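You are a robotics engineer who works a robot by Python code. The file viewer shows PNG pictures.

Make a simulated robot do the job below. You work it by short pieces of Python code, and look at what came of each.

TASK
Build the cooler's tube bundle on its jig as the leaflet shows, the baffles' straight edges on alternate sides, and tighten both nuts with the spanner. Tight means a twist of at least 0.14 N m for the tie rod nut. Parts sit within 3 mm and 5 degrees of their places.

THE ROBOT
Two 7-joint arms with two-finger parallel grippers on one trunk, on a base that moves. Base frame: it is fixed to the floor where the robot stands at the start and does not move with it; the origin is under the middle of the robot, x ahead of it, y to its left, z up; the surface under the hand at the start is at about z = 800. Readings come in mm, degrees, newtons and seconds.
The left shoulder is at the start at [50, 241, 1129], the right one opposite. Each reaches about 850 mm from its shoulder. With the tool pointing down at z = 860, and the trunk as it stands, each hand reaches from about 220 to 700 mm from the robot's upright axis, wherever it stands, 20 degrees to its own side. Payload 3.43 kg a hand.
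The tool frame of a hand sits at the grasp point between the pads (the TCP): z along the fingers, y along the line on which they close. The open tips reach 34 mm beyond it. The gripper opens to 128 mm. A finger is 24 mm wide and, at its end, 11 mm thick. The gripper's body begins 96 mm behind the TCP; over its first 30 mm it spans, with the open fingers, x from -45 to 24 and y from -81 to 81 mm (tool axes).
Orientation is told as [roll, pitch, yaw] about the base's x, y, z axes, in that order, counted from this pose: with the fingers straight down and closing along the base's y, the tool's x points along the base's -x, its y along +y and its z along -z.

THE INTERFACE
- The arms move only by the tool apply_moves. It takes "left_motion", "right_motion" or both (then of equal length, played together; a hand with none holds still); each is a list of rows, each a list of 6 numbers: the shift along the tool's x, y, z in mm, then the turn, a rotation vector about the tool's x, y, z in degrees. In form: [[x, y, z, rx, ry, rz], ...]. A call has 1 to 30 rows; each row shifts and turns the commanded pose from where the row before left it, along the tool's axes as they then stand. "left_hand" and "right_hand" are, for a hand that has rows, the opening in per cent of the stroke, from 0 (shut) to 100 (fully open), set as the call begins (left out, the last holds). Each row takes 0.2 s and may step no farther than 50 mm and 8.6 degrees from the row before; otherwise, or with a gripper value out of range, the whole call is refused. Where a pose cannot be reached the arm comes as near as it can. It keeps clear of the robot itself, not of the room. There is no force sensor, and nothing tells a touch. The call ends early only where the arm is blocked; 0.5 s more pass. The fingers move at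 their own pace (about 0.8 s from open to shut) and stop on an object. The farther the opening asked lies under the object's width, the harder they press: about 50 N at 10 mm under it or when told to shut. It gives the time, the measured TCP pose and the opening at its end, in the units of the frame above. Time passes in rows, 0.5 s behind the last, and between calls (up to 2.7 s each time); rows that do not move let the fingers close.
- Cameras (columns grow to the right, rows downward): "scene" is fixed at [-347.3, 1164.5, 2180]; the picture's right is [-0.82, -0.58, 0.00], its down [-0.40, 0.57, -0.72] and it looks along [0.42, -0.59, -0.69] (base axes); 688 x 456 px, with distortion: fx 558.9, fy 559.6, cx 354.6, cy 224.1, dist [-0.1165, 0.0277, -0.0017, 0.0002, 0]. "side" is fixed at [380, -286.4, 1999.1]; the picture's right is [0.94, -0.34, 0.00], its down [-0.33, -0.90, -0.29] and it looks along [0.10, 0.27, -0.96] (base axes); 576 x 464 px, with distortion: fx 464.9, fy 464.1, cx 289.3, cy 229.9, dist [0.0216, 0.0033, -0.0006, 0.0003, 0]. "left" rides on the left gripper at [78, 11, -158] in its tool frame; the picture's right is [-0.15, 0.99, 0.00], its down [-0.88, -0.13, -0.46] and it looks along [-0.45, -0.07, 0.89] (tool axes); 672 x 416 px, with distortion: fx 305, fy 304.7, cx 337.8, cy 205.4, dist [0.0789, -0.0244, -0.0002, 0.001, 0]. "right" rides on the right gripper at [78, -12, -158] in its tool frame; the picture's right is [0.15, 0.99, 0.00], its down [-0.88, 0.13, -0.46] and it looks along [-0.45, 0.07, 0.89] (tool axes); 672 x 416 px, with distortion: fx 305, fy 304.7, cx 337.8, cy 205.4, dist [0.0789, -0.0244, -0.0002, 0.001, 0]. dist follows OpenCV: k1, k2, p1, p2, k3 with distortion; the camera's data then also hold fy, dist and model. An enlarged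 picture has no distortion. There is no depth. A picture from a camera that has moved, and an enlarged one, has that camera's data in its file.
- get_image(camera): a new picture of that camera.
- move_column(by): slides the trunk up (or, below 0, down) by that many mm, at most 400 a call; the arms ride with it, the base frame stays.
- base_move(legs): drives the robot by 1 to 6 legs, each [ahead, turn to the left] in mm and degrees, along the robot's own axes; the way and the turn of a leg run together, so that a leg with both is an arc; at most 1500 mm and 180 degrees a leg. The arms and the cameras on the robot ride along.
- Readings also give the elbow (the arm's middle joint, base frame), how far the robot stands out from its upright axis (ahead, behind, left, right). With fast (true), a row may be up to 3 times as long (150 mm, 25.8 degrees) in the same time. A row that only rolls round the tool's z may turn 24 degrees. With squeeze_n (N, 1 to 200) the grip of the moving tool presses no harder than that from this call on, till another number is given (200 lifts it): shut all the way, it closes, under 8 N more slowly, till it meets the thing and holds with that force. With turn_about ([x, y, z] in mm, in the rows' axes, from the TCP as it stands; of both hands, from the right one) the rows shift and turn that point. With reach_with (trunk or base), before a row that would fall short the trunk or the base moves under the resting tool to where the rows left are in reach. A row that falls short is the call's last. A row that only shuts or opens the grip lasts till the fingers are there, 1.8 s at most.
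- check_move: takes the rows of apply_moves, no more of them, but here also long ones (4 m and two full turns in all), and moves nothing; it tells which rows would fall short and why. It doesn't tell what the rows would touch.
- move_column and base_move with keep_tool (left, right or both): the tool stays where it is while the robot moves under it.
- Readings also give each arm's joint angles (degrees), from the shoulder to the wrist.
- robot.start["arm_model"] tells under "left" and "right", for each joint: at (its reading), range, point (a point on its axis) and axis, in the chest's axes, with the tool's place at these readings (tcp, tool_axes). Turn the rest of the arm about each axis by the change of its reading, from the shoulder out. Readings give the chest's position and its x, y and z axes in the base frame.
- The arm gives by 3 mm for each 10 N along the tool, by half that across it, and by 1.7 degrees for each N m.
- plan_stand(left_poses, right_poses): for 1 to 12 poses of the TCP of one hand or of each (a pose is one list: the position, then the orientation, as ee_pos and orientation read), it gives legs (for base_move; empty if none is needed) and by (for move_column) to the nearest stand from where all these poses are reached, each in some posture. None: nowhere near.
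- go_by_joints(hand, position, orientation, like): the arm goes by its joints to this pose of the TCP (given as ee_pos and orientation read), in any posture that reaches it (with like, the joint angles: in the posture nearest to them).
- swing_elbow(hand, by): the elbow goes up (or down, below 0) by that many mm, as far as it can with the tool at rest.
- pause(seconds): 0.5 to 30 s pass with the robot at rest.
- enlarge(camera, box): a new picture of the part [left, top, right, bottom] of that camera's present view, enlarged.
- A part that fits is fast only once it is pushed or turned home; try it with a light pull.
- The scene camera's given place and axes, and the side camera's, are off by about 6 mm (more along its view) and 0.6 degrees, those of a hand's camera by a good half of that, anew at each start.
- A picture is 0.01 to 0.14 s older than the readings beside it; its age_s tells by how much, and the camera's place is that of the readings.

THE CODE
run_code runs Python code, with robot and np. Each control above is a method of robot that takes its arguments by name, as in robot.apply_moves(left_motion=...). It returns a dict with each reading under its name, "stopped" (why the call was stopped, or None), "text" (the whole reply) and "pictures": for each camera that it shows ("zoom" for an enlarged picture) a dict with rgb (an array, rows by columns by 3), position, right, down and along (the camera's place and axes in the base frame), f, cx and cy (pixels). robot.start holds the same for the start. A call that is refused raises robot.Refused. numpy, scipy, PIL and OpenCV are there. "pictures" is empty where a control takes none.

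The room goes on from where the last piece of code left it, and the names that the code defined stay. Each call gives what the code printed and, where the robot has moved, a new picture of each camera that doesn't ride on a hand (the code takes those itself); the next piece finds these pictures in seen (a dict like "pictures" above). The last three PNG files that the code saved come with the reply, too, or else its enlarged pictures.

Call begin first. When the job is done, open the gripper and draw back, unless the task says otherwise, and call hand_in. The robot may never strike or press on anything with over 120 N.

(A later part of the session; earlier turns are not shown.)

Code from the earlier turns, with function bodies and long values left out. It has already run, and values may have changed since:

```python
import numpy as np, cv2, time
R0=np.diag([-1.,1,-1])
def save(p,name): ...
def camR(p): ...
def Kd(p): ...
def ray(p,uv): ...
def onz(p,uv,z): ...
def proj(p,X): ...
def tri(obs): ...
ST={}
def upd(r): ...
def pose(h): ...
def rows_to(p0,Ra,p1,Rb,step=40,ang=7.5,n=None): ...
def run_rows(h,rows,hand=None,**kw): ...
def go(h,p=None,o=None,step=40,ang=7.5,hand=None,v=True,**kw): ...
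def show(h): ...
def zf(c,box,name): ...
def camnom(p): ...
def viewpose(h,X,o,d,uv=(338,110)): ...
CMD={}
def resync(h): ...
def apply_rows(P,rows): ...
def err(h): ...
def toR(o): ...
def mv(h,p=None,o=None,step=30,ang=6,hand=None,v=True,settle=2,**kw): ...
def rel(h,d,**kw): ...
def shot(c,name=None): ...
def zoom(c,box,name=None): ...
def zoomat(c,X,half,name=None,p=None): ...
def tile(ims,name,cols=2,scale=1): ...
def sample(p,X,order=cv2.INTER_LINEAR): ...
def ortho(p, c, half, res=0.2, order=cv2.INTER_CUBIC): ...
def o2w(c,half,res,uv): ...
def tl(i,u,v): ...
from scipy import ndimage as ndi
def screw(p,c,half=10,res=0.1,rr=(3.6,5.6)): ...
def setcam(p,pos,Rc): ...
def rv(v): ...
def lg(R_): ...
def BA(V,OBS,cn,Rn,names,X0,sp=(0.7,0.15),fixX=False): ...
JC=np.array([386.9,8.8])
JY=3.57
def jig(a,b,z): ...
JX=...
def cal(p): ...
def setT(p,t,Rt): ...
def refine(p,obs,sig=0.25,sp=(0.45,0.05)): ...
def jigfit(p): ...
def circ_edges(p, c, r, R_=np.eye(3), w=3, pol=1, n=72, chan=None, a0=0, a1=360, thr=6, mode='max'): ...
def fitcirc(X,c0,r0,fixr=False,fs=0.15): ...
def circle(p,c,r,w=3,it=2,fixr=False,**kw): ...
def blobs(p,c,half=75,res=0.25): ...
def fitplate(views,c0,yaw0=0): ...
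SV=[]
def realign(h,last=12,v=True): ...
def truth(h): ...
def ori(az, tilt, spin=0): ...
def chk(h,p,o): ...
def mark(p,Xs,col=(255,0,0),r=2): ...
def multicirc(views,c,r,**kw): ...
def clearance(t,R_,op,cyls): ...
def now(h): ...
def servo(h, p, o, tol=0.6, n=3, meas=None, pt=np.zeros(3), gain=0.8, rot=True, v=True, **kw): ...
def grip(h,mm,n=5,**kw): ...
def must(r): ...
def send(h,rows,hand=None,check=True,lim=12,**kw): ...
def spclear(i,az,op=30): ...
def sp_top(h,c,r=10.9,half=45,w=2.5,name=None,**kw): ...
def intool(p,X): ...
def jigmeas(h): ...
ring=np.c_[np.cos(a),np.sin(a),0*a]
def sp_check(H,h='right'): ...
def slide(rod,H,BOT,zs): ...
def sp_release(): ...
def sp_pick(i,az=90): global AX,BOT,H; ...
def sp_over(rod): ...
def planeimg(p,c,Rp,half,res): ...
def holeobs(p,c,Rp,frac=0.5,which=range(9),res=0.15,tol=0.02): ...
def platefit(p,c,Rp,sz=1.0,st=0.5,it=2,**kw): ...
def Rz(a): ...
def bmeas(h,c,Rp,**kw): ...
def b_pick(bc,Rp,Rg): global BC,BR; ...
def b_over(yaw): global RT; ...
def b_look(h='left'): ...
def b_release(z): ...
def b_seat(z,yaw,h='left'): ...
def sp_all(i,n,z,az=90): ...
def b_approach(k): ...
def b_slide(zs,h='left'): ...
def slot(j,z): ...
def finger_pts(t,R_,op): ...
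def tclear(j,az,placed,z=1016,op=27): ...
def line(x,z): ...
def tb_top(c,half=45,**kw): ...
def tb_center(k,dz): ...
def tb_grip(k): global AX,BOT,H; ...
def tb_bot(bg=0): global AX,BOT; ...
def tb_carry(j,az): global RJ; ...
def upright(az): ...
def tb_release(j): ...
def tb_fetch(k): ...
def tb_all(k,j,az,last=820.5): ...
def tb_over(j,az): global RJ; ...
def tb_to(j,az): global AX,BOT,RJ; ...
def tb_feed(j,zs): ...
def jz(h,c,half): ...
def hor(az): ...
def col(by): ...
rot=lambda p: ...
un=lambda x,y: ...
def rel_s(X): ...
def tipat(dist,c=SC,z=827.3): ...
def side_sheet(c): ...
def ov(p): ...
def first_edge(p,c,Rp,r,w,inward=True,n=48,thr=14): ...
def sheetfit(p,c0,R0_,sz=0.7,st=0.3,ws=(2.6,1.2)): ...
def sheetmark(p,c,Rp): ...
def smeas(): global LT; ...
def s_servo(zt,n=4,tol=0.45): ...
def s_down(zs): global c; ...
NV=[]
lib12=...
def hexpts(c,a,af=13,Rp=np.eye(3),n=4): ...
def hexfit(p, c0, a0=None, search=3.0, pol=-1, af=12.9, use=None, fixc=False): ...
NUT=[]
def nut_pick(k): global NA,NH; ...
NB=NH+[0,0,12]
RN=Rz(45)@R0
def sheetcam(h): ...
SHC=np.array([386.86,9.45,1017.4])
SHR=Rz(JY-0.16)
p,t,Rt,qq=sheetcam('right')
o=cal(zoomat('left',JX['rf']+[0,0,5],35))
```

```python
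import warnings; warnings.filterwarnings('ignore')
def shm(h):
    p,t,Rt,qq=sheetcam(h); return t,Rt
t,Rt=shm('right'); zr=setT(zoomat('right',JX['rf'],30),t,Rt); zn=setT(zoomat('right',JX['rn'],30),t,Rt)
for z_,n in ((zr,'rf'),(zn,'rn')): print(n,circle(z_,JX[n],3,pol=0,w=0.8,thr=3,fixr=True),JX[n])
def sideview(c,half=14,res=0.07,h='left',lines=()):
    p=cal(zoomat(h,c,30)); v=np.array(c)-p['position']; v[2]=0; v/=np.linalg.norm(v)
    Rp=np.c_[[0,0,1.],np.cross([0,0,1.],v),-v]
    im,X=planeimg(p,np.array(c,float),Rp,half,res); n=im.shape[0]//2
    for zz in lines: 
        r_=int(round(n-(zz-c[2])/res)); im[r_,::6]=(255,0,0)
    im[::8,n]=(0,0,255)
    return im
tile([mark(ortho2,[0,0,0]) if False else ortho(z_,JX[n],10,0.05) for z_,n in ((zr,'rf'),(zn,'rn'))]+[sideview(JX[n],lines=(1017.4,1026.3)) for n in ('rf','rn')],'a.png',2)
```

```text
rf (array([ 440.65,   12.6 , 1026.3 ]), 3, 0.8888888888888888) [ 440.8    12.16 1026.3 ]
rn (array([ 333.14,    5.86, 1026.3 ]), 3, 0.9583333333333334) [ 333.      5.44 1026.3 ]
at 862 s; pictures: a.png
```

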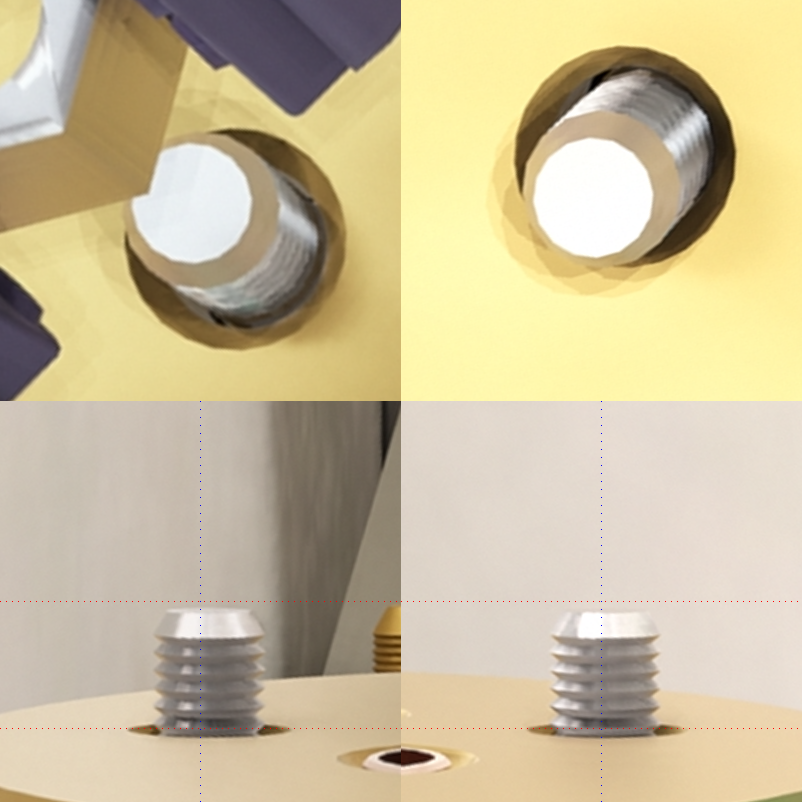

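```python
ROD={'rf':np.array([440.8,12.75,1025.8]),'rn':np.array([333.0,5.95,1025.8])}
RN=Rz(55)@R0
mv('right',CMD['right'][0]+[0,0,-18],RN,step=6)
servo('right',ROD['rf']+[0,0,2],RN,pt=NB,meas=shm,tol=0.45,gain=0.6,n=5)
def nview(n,lines=(1017.4,1025.8)): return sideview(ROD[n]+[0,0,2],half=16,res=0.08,lines=lines)
t,Rt=shm('right'); zr=setT(zoomat('right',ROD['rf'],30),t,Rt)
tile([nview('rf'),mark(zr,ROD['rf']+3*ring,r=1)],'a.png')
```

```text
right cmd [ 440.81   12.77 1071.09] [-0.  0. 55.] err [0.29 1.63 0.41] [ 0.19 -0.25 -0.2 ] open 12.6 q [  94    9  -80   86  -87  101 -157]
right servo 1 err [-0.01 -0.02 -0.39] [ 0.09 -0.17 -0.19] q [  94    9  -81   86  -87  100 -157]
at 864 s; pictures: scene, side, a.png
```

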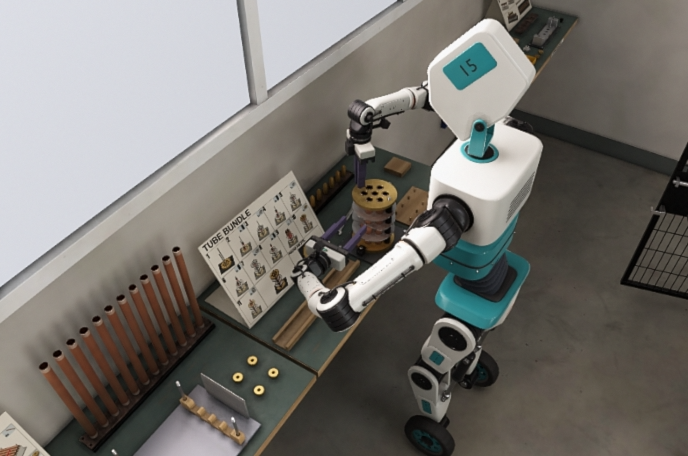

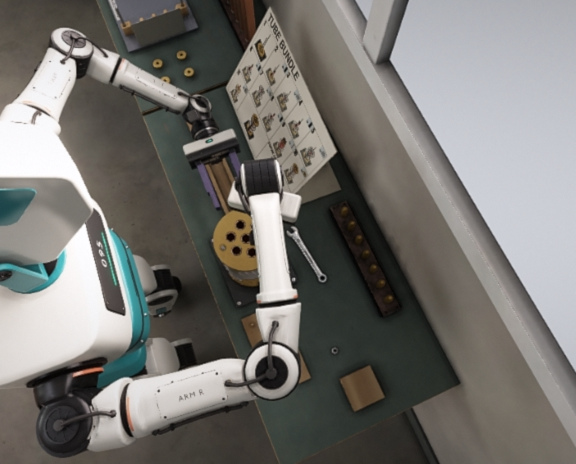

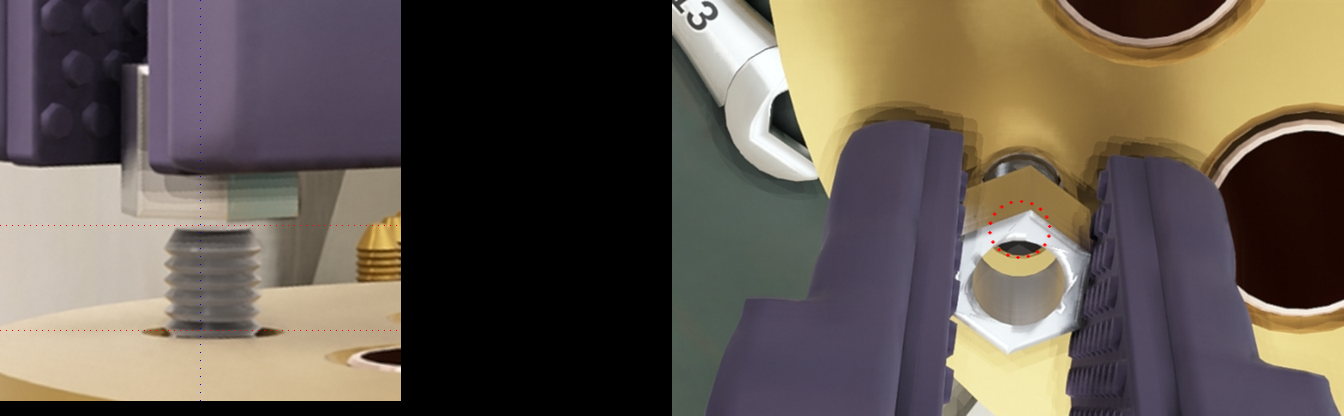

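```python
vs=[]
def nstate(n):
    t,Rt=shm('right'); b=t+Rt@NB; print('nut bottom by hand',b-np.r_[ROD[n][:2],1017.4],'tilt',lg(Rt@CMD['right'][1].T),'err',err('right')[0],'open',ST['right_opening'],'j7',ST['right_joint angles'][6]); vs.append(nview(n)); return b
for i in range(3):
    rel('right',[0,0,-1.7],step=0.9,v=False); nstate('rf')
tile(vs,'a.png',3)
```

```text
nut bottom by hand [-0.06 -0.04  7.68] tilt [ 0.26 -0.33 -0.33] err [-0.12 -1.26  0.02] open 12.6 j7 -157.0
nut bottom by hand [-0.1  -0.06  6.59] tilt [ 0.3  -0.35 -0.3 ] err [-0.12  1.04  0.82] open 12.6 j7 -157.0
nut bottom by hand [-0.27 -0.3   5.27] tilt [ 0.25 -0.36 -0.36] err [0.98 0.54 1.72] open 12.6 j7 -157.0
at 867 s; pictures: scene, side, a.png
```

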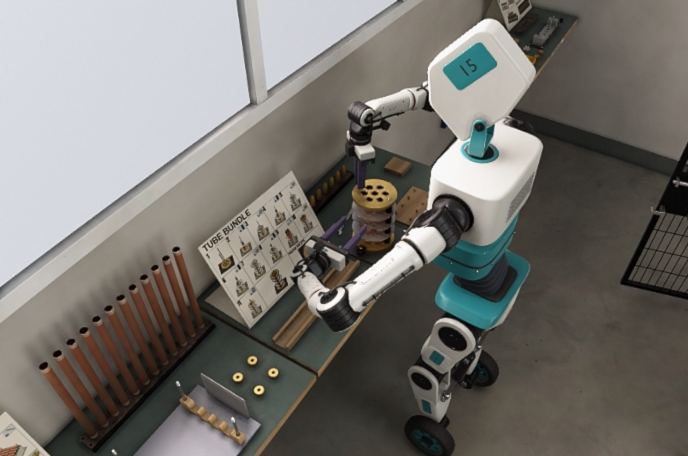

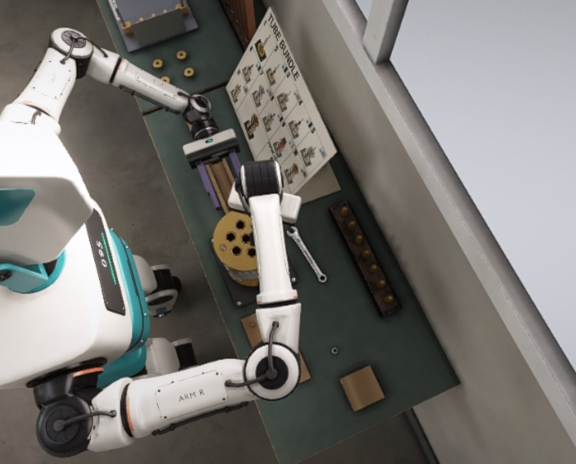

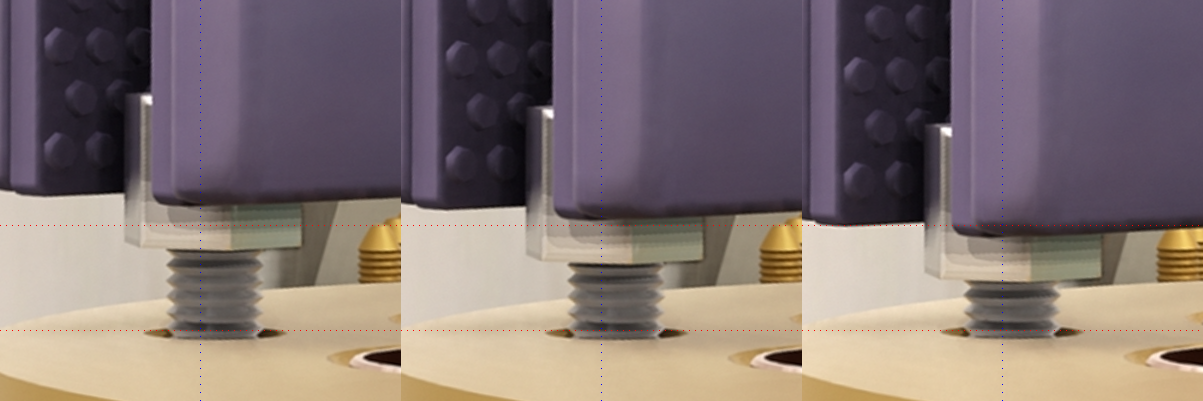

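```python
vs=[]
for i in range(2):
    rel('right',[0,0,-1.2],step=0.6,v=False); nstate('rf')
tile(vs,'a.png',3)
```

```text
nut bottom by hand [-0.27 -0.3   5.27] tilt [ 0.31 -0.41 -0.36] err [0.88 0.54 2.92] open 12.6 j7 -157.0
nut bottom by hand [-0.2  -0.25  5.28] tilt [ 0.16 -0.48 -0.34] err [0.88 0.64 4.12] open 12.6 j7 -156.9
at 869 s; pictures: scene, side, a.png
```

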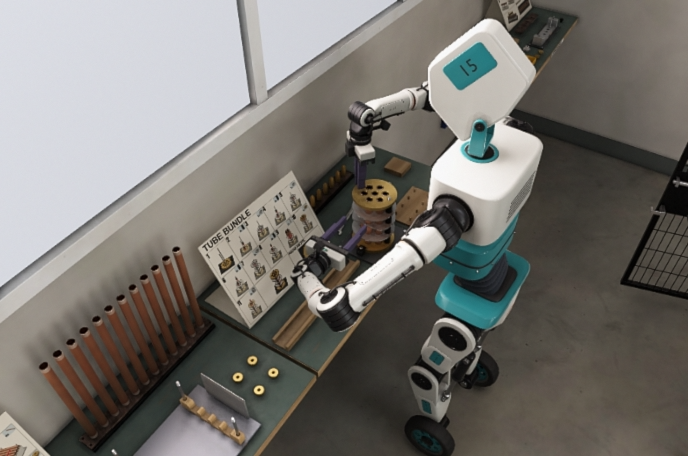

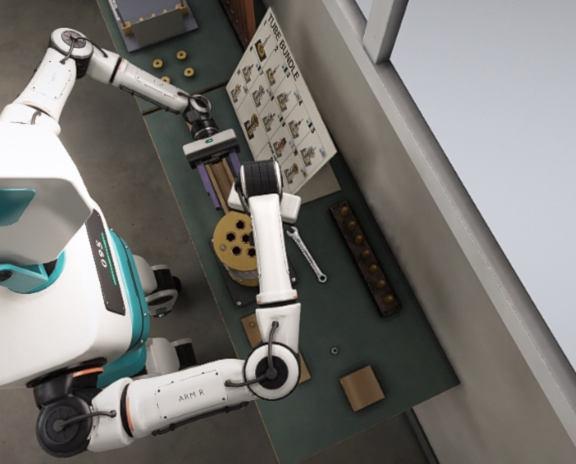

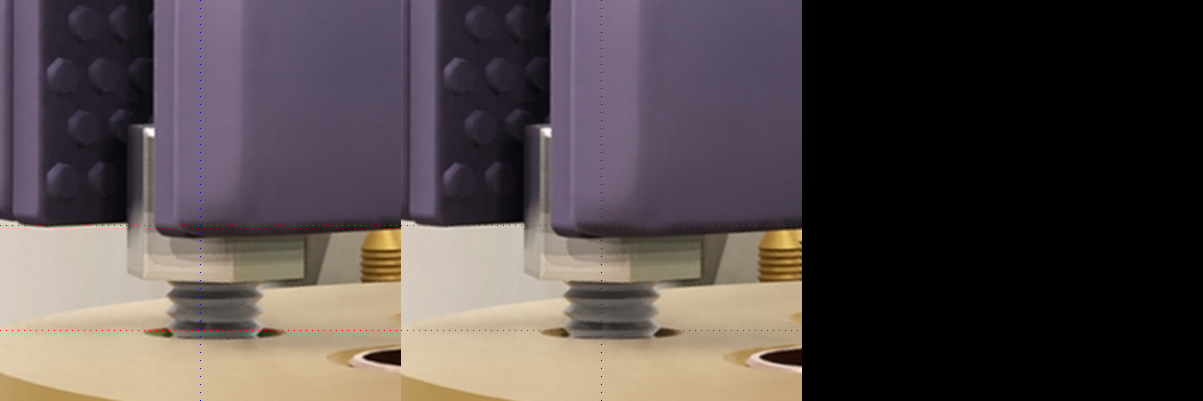

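```python
def turn(deg,dz=0,step=12,pt=None,**kw):
    pt=np.array([NB[0],0,0]) if pt is None else pt
    n=int(np.ceil(abs(deg)/step)); Rr=rv([0,0,deg/n]); sh=pt-Rr@pt
    rows=[[float(sh[0]),float(sh[1]),float(dz/n),0.,0.,float(deg/n)]]*n
    return send('right',rows+[[0.]*6]*2,**kw)
vs=[]
rel('right',[0,0,1.5],v=False)
for d in (60,120,120):
    turn(d,dz=1.25*d/360,step=8); nstate('rf')
vs.append(zoomat('right',ROD['rf'],35))
tile(vs,'a.png',2)
```

```text
nut bottom by hand [-0.15 -0.02  4.98] tilt [-0.04 -0.11  0.01] err [1.19 0.63 2.52] open 12.6 j7 -97.6
nut bottom by hand [ 0.12 -0.28  4.41] tilt [ 0.17 -0.22 -0.5 ] err [-0.42 -1.24  3.14] open 12.6 j7 23.0
nut bottom by hand [-0.15 -0.41  4.08] tilt [ 0.32 -0.19 -0.52] err [-0.08 -0.4   2.06] open 12.6 j7 142.7
at 879 s; pictures: scene, side, a.png
```

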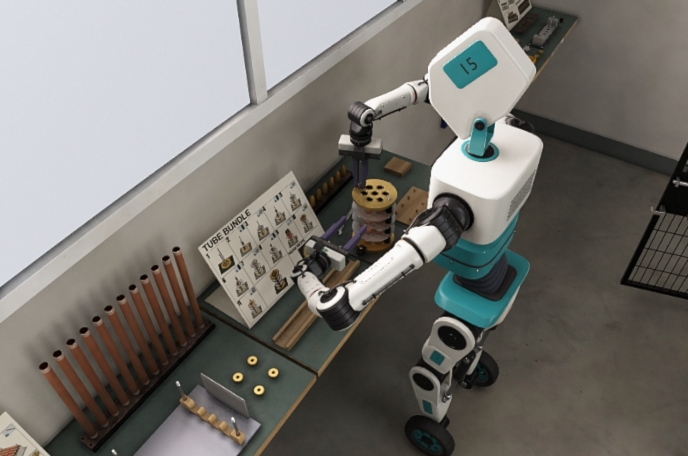

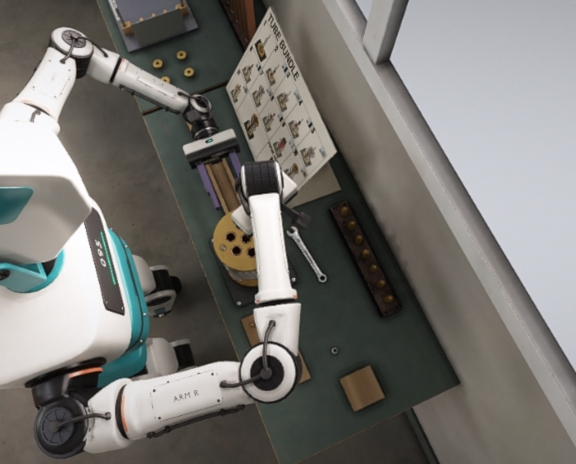

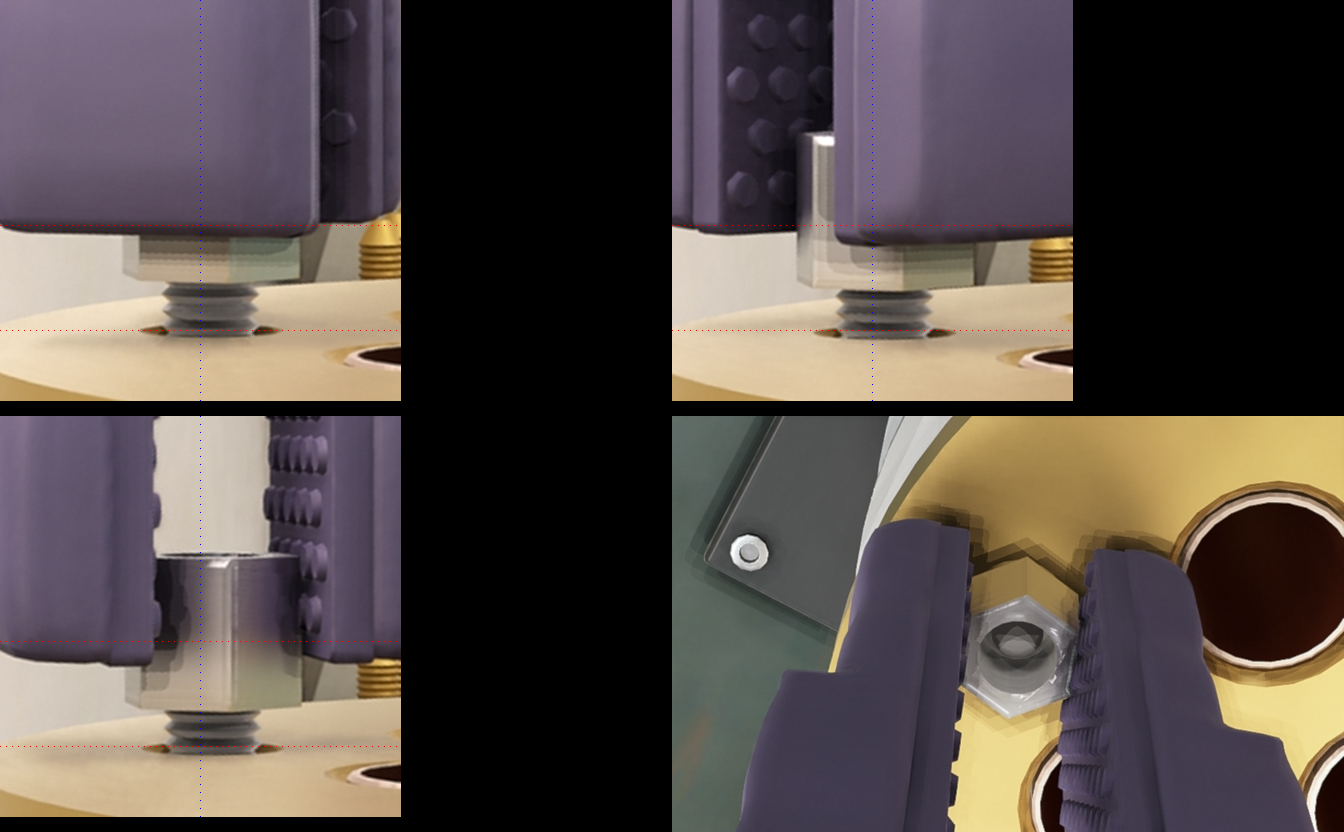

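```python
def stroke(n,deg,gap,back=300,sq=10):
    global NB
    grip('right',23,n=3,squeeze_n=sq)
    turn(-back,step=20,pt=np.zeros(3))
    t,Rt=shm('right'); top=np.r_[ROD[n][:2],1017.4+gap+12]
    z=setT(zoomat('right',top,30),t,Rt); f=hexfit(z,top,None,search=0.8,pol=0)
    yaw=np.degrees(np.arctan2(Rt[1,1],Rt[0,1])); da=(f[1]-yaw+30)%60-30
    print('nut',f[0]-top,f[1:],'misfit',da)
    Rg=Rz(yaw-90+(da if abs(da)>1.5 else 0))@R0
    servo('right',top+[0,0,26],Rg,pt=np.array([0,-0.4,0]),meas=shm,tol=0.6,gain=0.6,n=3)
    grip('right',0,n=7,squeeze_n=sq)
    t,Rt=shm('right'); NB=Rt.T@(top-[0,0,12]-t); print('NB',NB)
    turn(deg,dz=1.25*deg/360,step=10); nstate(n)
vs=[]
rel('right',[0,0,1.8],v=False)
stroke('rf',300,3.3); stroke('rf',300,2.26)
tile(vs,'a.png',2)
```

```text
right opening 23.4
nut [-0.06 -0.    0.  ] (np.float64(24.136906193425716), np.float64(3.21)) misfit -1.1757642194275206
right servo 3 err [0.09 0.42 0.34] [-0.06 -0.03 -0.24] q [  93    9  -81   87  -88   99 -157]
right opening 12.6
NB [ 0.34 -0.45 38.33]
nut bottom by hand [-0.26 -0.1   2.22] tilt [-0.16  0.01 -0.21] err [-1.42  0.2   2.05] open 12.6 j7 142.3
right opening 22.4
nut [-0.08 -0.05  0.  ] (np.float64(25.004640378809693), np.float64(3.17)) misfit -0.48591153594121295
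right servo 2 err [-0.24  0.18  0.08] [ 0.25 -0.04  0.02] q [  92   10  -81   87  -88   99 -158]
right opening 12.9
NB [ 0.07 -0.55 38.04]
nut bottom by hand [-0.06 -0.24  1.22] tilt [-0.28  0.06 -0.55] err [-0.37  0.9   3.43] open 12.9 j7 142.5
at 913 s; pictures: scene, side, a.png
```

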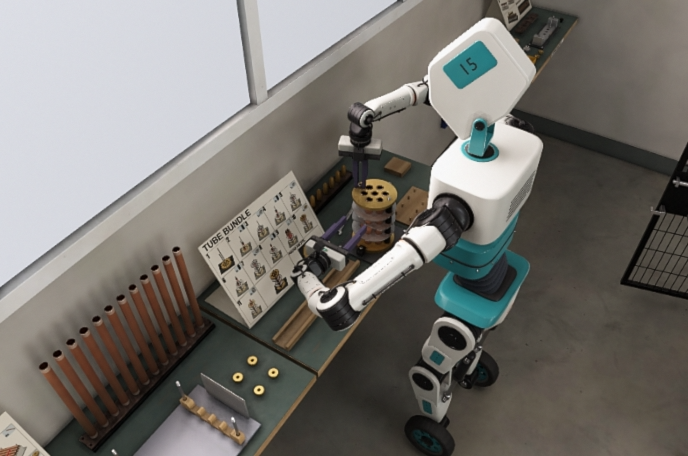

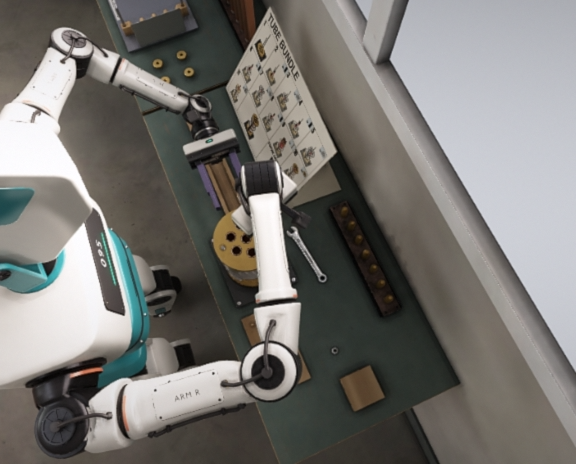

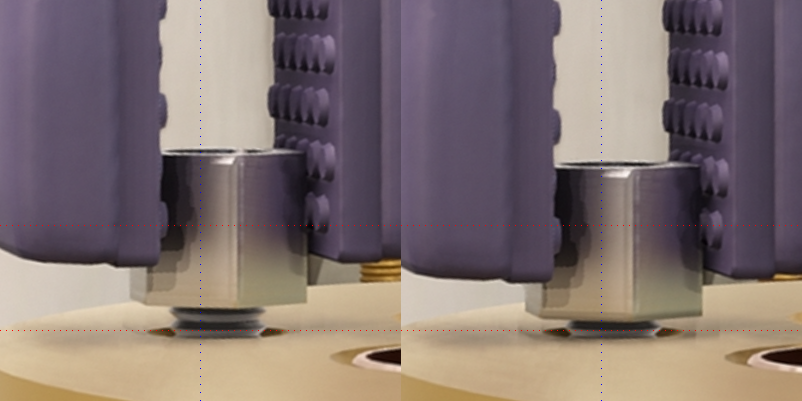

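```python
vs=[]
rel('right',[0,0,1.5],v=False)
stroke('rf',300,1.4,sq=6)
grip('right',23,n=3,squeeze_n=30)
rel('right',[0,0,30],step=8)
vs.append(sideview(ROD['rf']-[0,0,4],half=12,res=0.06))
turn(-180,step=20,pt=np.zeros(3))
tile(vs,'a.png',2)
```

```text
right opening 22.7
nut [-0.15 -0.06  0.  ] (np.float64(25.118918072047137), np.float64(3.31)) misfit -0.6839093602481228
right servo 3 err [ 0.1   0.44 -0.35] [ 0.15 -0.15 -0.2 ] q [  92   10  -81   87  -88   99 -158]
right opening 12.7
NB [ 0.47 -0.49 37.61]
nut bottom by hand [-0.12 -0.18  0.53] tilt [-0.01 -0.04 -0.01] err [-0.17  1.01  3.86] open 12.7 j7 141.9
right opening 22.5
right cmd [ 440.07   12.99 1081.84] [ -0.02   0.12 115.91] err [-1.57 -0.89  4.26] [-0.04 -0.11  0.09] open 22.5 q [ 99  10 -84  86 -82  98 142]
at 936 s; pictures: scene, side, a.png
```

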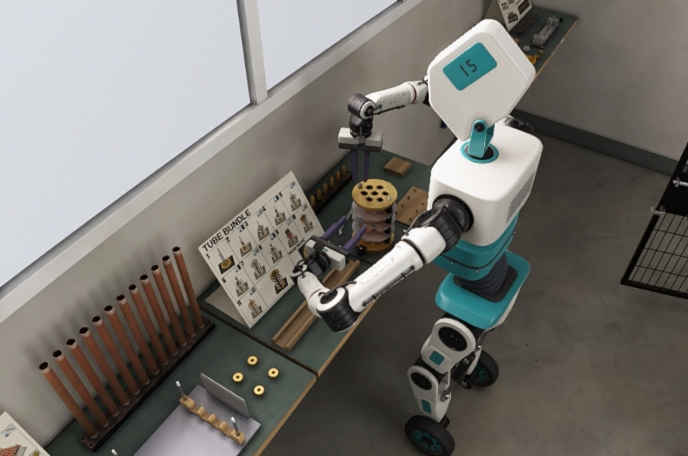

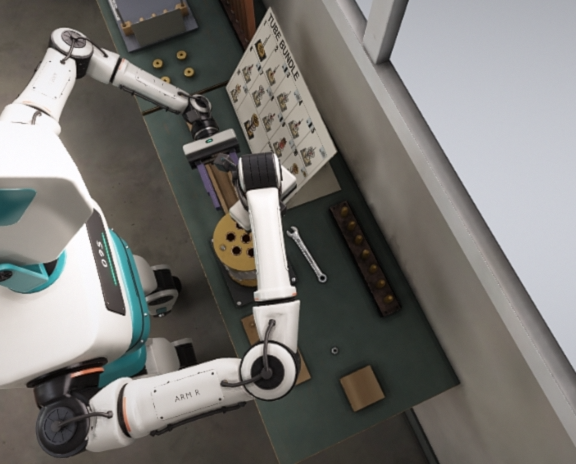

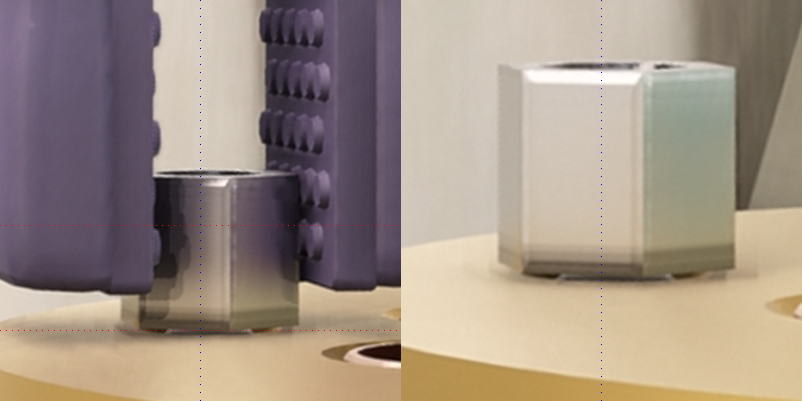

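```python
realign('right',2)
mv('right',[480,-200,1090],ori(90,10,180),settle=0)
nut_pick(1)
NB=NH+[0,0,12]
mv('right',[480,-200,1090],Rz(5)@R0,settle=0)
RN=Rz(75)@R0
mv('right',ROD['rn']+[0,0,25]-RN@NB,RN)
rel('right',[0,0,-17],step=6)
servo('right',ROD['rn']+[0,0,2.5],RN,pt=NB,meas=shm,tol=0.45,gain=0.6,n=5)
t,Rt=shm('right'); zr=setT(zoomat('right',ROD['rn'],30),t,Rt)
tile([nview('rn'),mark(zr,ROD['rn']+3*ring,r=1)],'b.png')
```

```text
right realign [ 0.07 -0.11  0.14] resid [1.05 0.65 0.2 ]
right cmd [ 480. -200. 1090.] [  0.  10. -90.] err [-1.5  0.6 -0.2] [ 0.2 -0.  -0.1] open 22.5 q [ 93  46 -77  96 -80  97 -38]
yaw 5.619367703618089
[ 1.51  0.19 -4.01] [ 0.02 -0.33  0.11] (np.float64(35.538119006873174), np.float64(4.46))
[ 0.08 -0.59 -1.73] [-0.24  0.09  0.13] (np.float64(35.5170719212702), np.float64(4.48))
[-0.79  0.22  0.28] [-0.22  0.09  0.23] (np.float64(35.61391229613112), np.float64(4.56))
[ 0.69 -0.47 -0.65] [ 0.33 -0.04 -0.22] (np.float64(35.60432924695159), np.float64(4.45))
[-0.18  0.52 -0.08] [ 0.32 -0.07 -0.28] (np.float64(35.559165657352416), np.float64(4.53))
right cmd [ 504.3  -279.48  837.14] [-0.1  -0.14  5.82] err [-0.4  -0.92  0.36] [-0.22  0.22  0.08] open 23.8 q [  71   46  -90   84 -102   76 -146]
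down [-0.07 -0.06 25.53] [ 503.44 -280.1   837.53]
right opening 12.5
gripped [-0.01 -0.38 25.53] (np.float64(35.04143107644485), np.float64(2.49)) [ 503.15 -279.94  837.53]
right cmd [ 504.3  -279.48  877.14] [-0.1  -0.14  5.82] err [-1.5   0.88 -0.84] [-0.21  0.12 -0.62] open 12.5 q [  75   47  -89   87 -100   80 -144]
lifted [ 0.03 -0.36 25.53] (np.float64(34.54809567025196), np.float64(2.15))
right cmd [ 480. -200. 1090.] [-0.  0.  5.] err [-1.3  0.3 -1.7] [ 0.11 -0.09 -0.2 ] open 12.5 q [  95   40  -78   95  -85  104 -130]
right cmd [ 332.66    6.07 1088.33] [ 0.  0. 75.] err [-0.86  0.03  1.67] [ 0.22  0.04 -0.3 ] open 12.5 q [  98   12  -79  108  -78   99 -157]
right cmd [ 332.66    6.07 1071.33] [ 0.  0. 75.] err [-0.46  0.83  0.17] [ 0.25  0.14 -0.4 ] open 12.5 q [  97   13  -80  110  -80   98 -157]
right servo 5 err [-0.44 -0.39  0.6 ] [-0.14 -0.18  0.23] q [  96   13  -81  110  -81   98 -157]
at 963 s; pictures: scene, side, a.png, b.png
```

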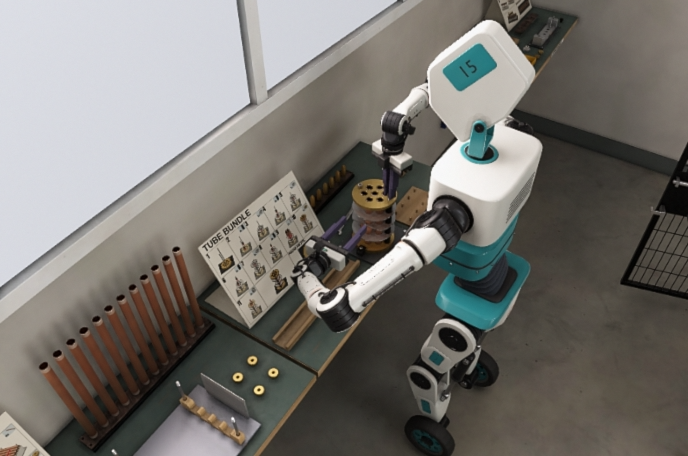

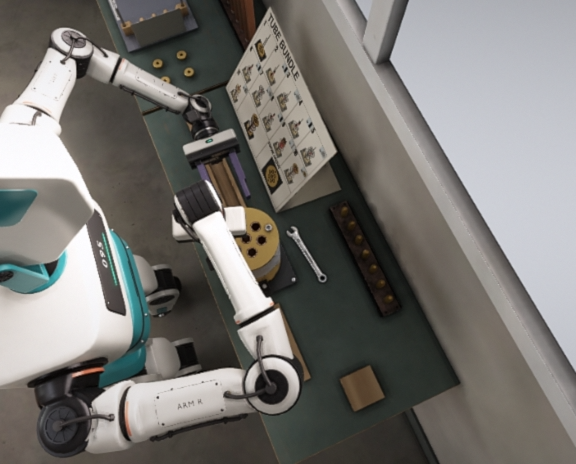

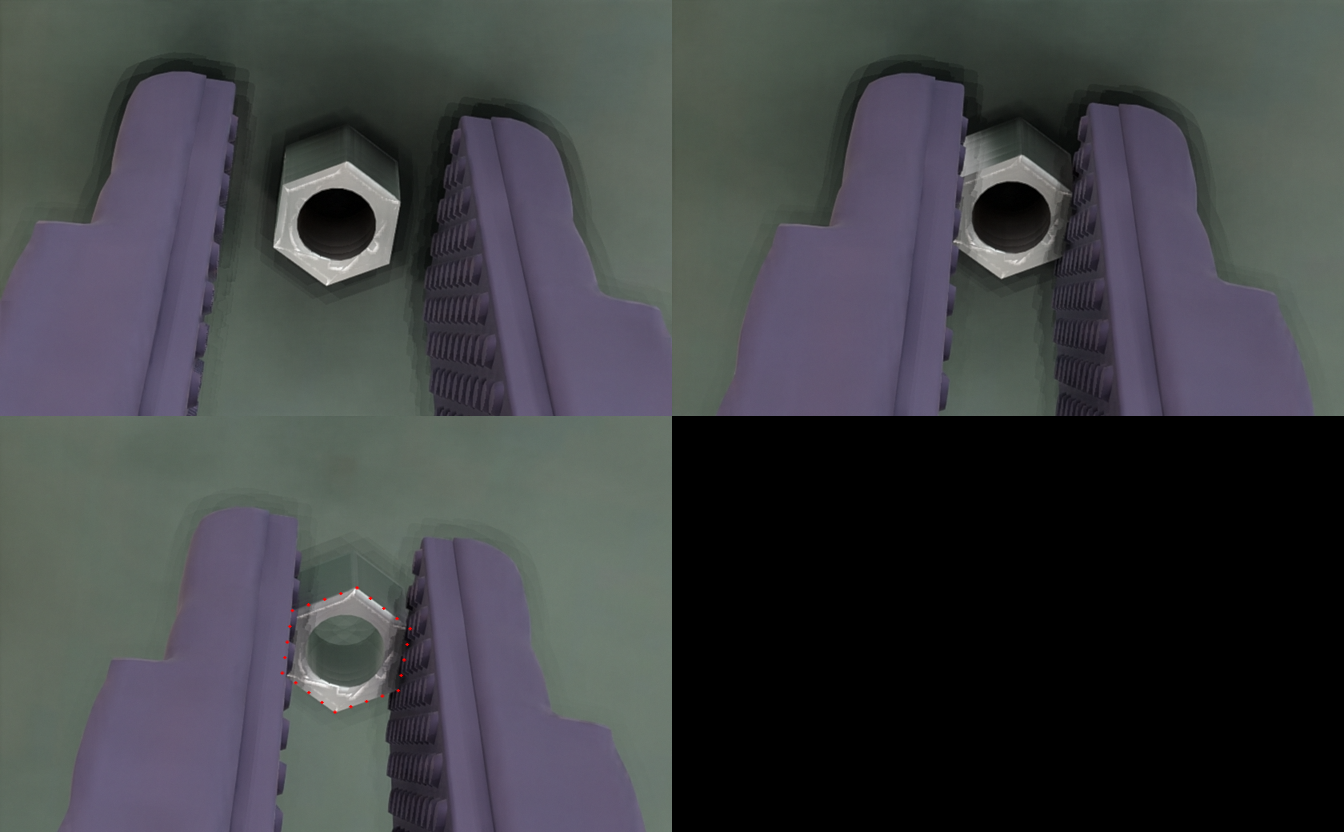

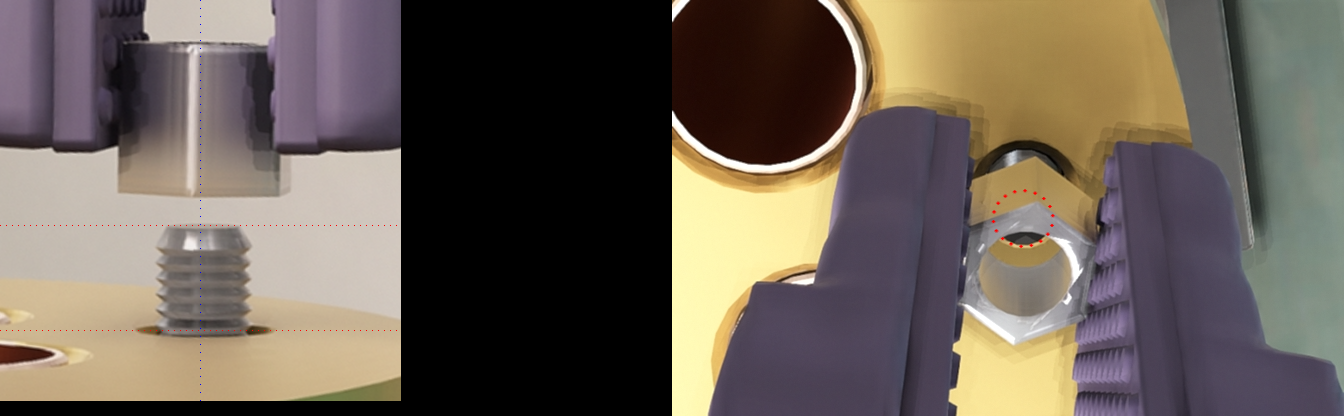

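```python
vs=[]
for d in (3.5,2,1.5,1.2):
    rel('right',[0,0,-d],step=0.9,v=False); nstate('rn')
tile(vs,'a.png',4)
```

```text
nut bottom by hand [ 0.2  -0.15  7.91] tilt [-0.16 -0.01 -0.26] err [0.99 1.   1.46] open 12.5 j7 -157.1
nut bottom by hand [-0.2  -0.27  5.16] tilt [-0.09  0.04 -0.27] err [0.49 0.2  0.96] open 12.5 j7 -157.1
nut bottom by hand [-0.22 -0.3   5.27] tilt [-0.09  0.   -0.27] err [0.49 0.2  2.46] open 12.5 j7 -157.1
nut bottom by hand [-0.2  -0.29  5.28] tilt [-0.15  0.02 -0.27] err [0.49 0.3  3.66] open 12.5 j7 -157.1
at 967 s; pictures: scene, side, a.png
```

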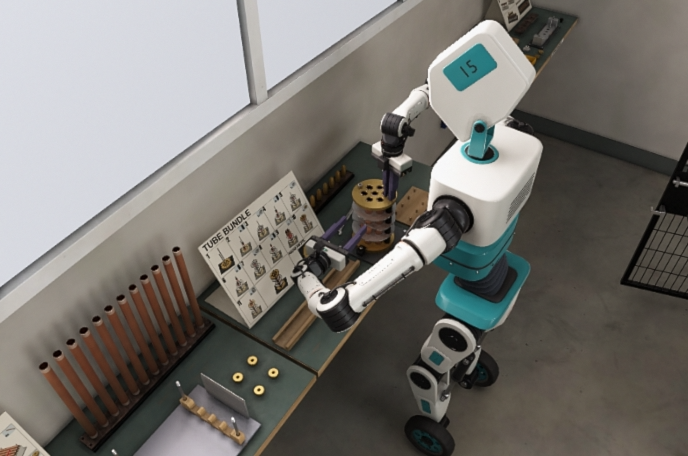

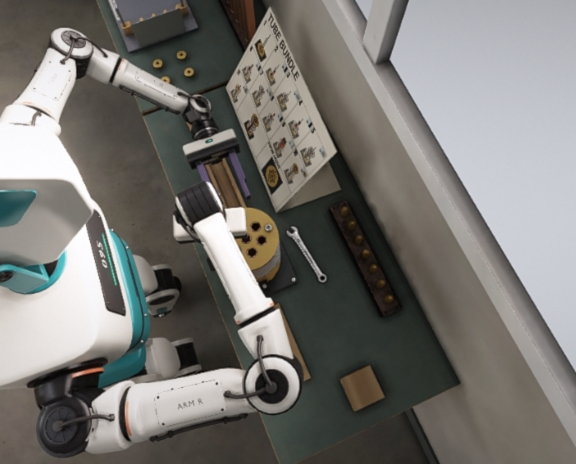

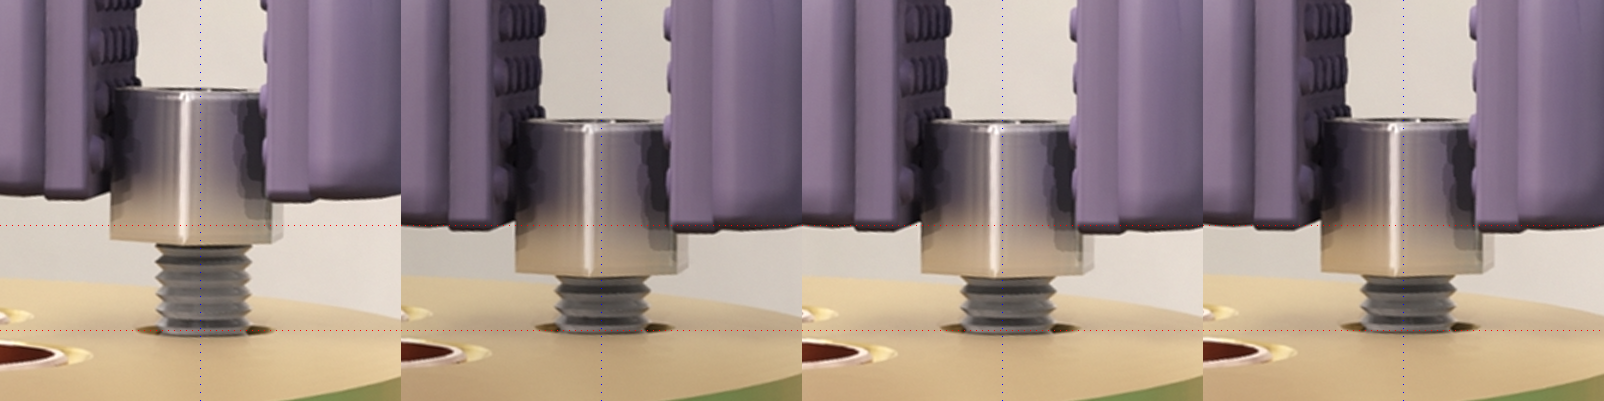

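```python
vs=[]
rel('right',[0,0,1.5],v=False)
turn(300,dz=1.04,step=8); nstate('rn')
rel('right',[0,0,1.5],v=False)
stroke('rn',300,3.5); stroke('rn',300,2.45)
tile(vs,'a.png',3)
```

```text
nut bottom by hand [ 0.1  -0.43  4.19] tilt [ 0.03  0.15 -0.17] err [0.81 1.01 1.8 ] open 12.5 j7 136.2
right opening 23.5
nut [-0.04  0.05  0.  ] (np.float64(45.521229591907336), np.float64(3.42)) misfit 0.1089709378604482
right servo 1 err [-0.33  0.38  0.22] [-0.09 -0.08 -0.08] q [  95   13  -81  110  -82   98 -157]
right opening 12.6
NB [ 0.22 -0.47 38.23]
nut bottom by hand [ 0.04 -0.3   3.03] tilt [ 0.24  0.36 -0.39] err [-0.49  1.68  1.14] open 12.6 j7 136.8
right opening 22.4
nut [-0.   -0.19  0.  ] (np.float64(45.25288224760014), np.float64(3.46)) misfit -0.2737868616804775
right servo 2 err [ 0.33 -0.21 -0.28] [ 0.21 -0.09 -0.12] q [  96   13  -81  110  -82   98 -157]
right opening 12.8
NB [-0.23 -0.48 37.76]
nut bottom by hand [-0.15 -0.11  1.86] tilt [ 0.25  0.36 -0.  ] err [ 0.85 -0.19  1.36] open 12.8 j7 136.6
at 1010 s; pictures: scene, side, a.png
```

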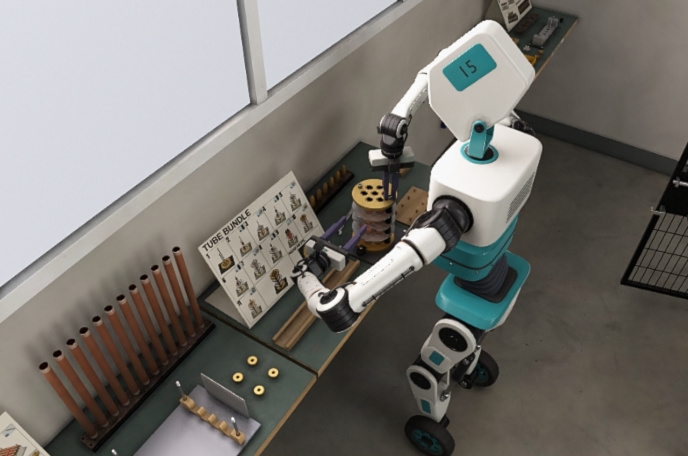

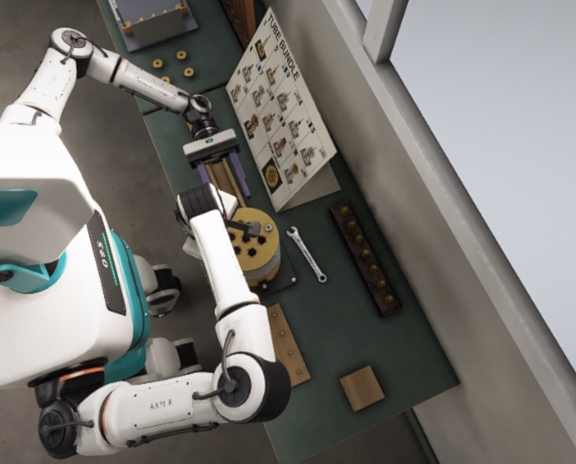

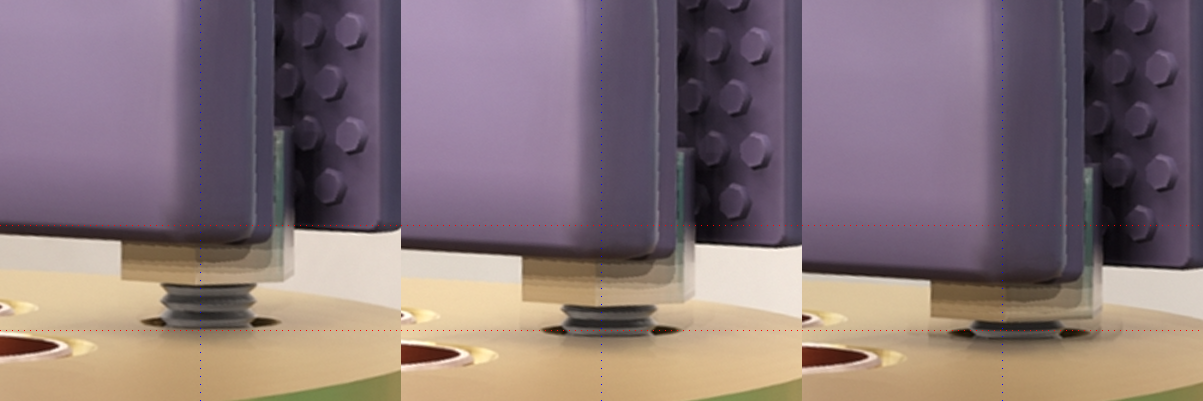

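```python
vs=[]
stroke('rn',300,1.45,sq=6)
grip('right',23,n=3,squeeze_n=30)
rel('right',[0,0,35],step=8)
vs.append(sideview(ROD['rn']-[0,0,4],half=12,res=0.06))
turn(-160,step=20,pt=np.zeros(3))
mv('right',[530,-130,1090],ori(90,10,180),hand=60)
mv('right',[545,-110,920],ori(100,22,180))
K=[cal(zoomat('right',[541,-95,805],30)),cal(zoomat('right',[512,48,805],35)),cal(zoomat('right',[527,-22,805],110))]
mv('right',[560,-150,850],ori(100,55,180))
K+=[cal(zoomat('right',[541,-95,805],30)),cal(zoomat('right',[512,48,805],30)),cal(zoomat('right',[527,-22,805],90))]
tile(vs,'a.png',2); tile(K,'b.png',3,0.75)
```

```text
right opening 23.0
nut [-0.02  0.06  0.  ] (np.float64(45.96048274058545), np.float64(3.34)) misfit 0.386441602407686
right servo 3 err [ 0.69 -0.04 -0.44] [-0.35 -0.25  0.28] q [  94   12  -81  110  -83   98 -158]
right opening 12.9
NB [ 0.01 -0.44 37.61]
nut bottom by hand [-0.05 -0.23  1.19] tilt [0.18 0.34 0.05] err [0.59 0.6  2.99] open 12.9 j7 136.9
right opening 22.7
right cmd [ 331.91    5.1  1087.51] [ -0.11   0.39 135.93] err [-1.71  1.9   3.79] [0.19 0.36 0.06] open 22.7 q [119  13 -98 108 -64  81 135]
right cmd [ 530. -130. 1090.] [ -0.  10. -90.] err [0.8 1.9 4.2] [-0.1   0.3  -0.25] open 76.6 q [ 97  30 -82  78 -79  95 -39]
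right cmd [ 545. -110.  920.] [  0.  22. -80.] err [1.3 1.7 3.7] [ 0.05  0.29 -0.19] open 76.6 q [ 77  30 -83  71 -82  76 -62]
right cmd [ 560. -150.  850.] [  0.  55. -80.] err [-1.1  0.3  3.6] [-0.04  0.23  0.33] open 76.6 q [  61   23  -67   30  -57   84 -107]
at 1039 s; pictures: scene, side, a.png, b.png
```

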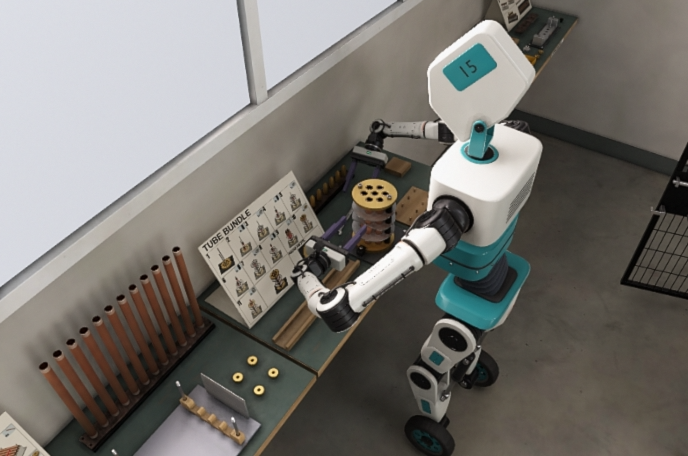

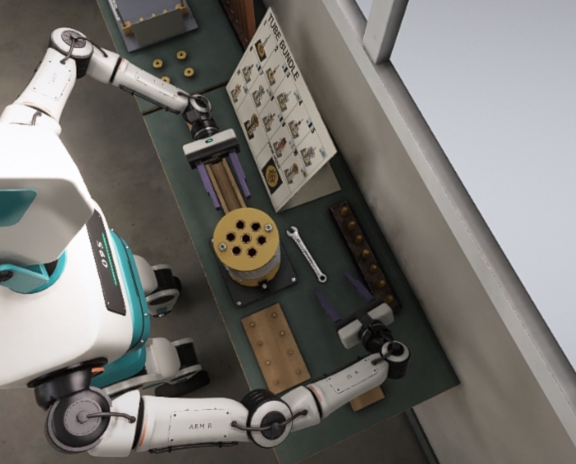

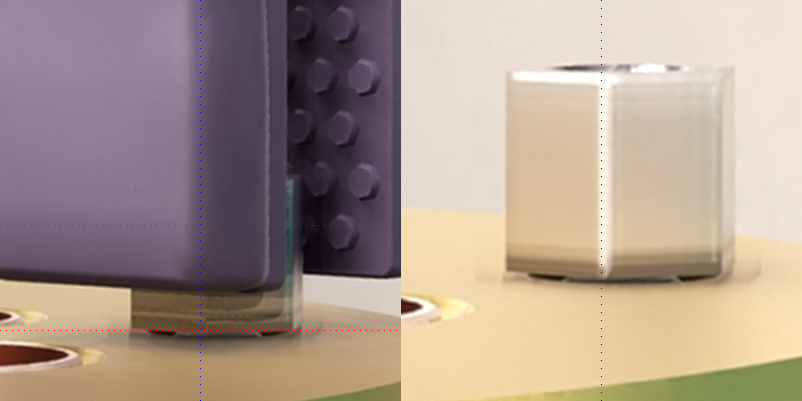

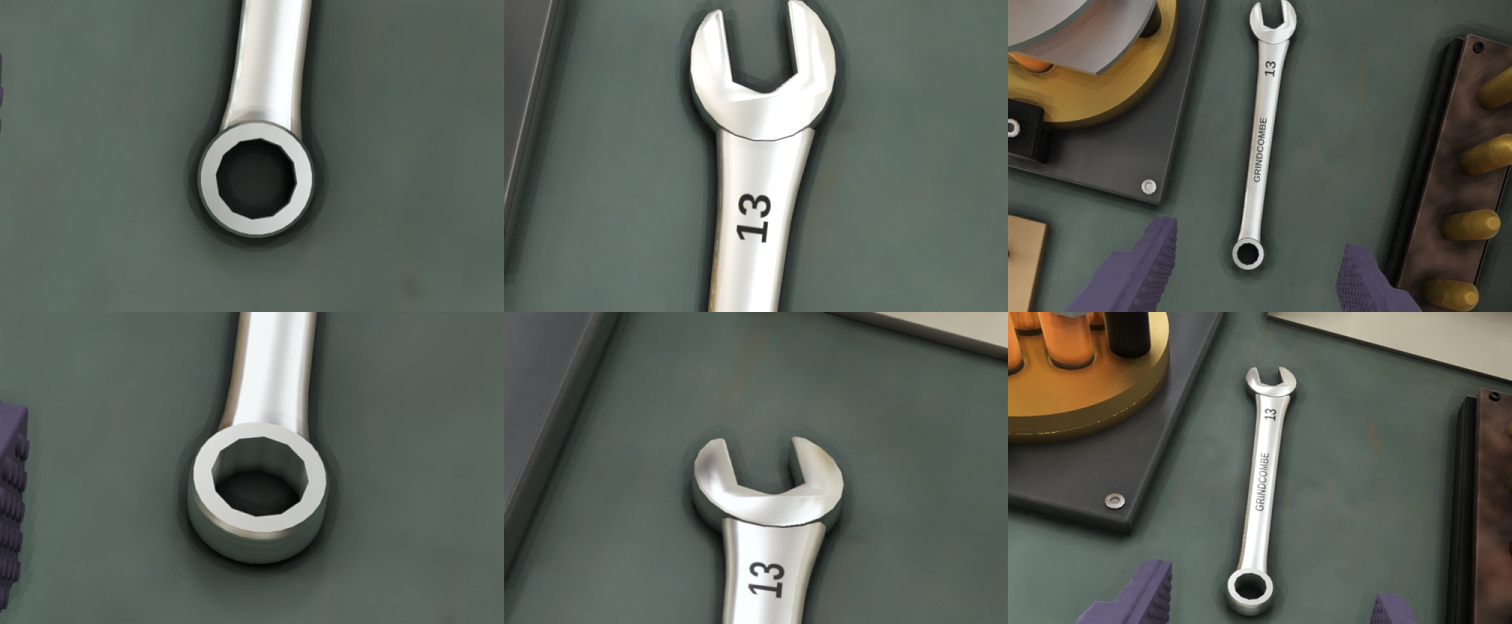

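```python
s_=1/0.75
def kk(i,u,v): return (K[i],((u-504*(i%3))*s_,(v-312*(i//3))*s_))
for nm,a,b in (('tipL',(720,10),(723,438)),('tipR',(790,2),(791,437)),('cornerL',(732,83),(737,485)),('apex',(767,94),(776,494)),('cornerR',(797,72),(803,483))):
    print(nm,tri([kk(1,*a),kk(4,*b)]))
print('ring',multicirc([K[0],K[3]],[541,-95,808],7,pol=1,w=1.5,thr=8))
print('shank',tri([kk(1,750,202),kk(4,766,568)]))
tile([ortho(K[1],[512,48,806.5],22,0.07),ortho(K[4],[512,48,806.5],22,0.07)],'a.png')
```

```text
tipL (array([499.29,  56.73, 803.62]), [0.02, 0.02])
tipR (array([512.06,  62.81, 803.66]), [0.23, 0.23])
cornerL (array([505.88,  43.98, 803.8 ]), [0.05, 0.05])
apex (array([513.53,  44.21, 804.03]), [0.15, 0.15])
cornerR (array([517.72,  50.55, 803.38]), [0.11, 0.11])
ring (array([541., -95., 808.]), None, [(np.float64(7.29), 1.0)])
shank (array([517.02,  23.04, 803.93]), [0.44, 0.44])
at 1039 s; pictures: a.png
```

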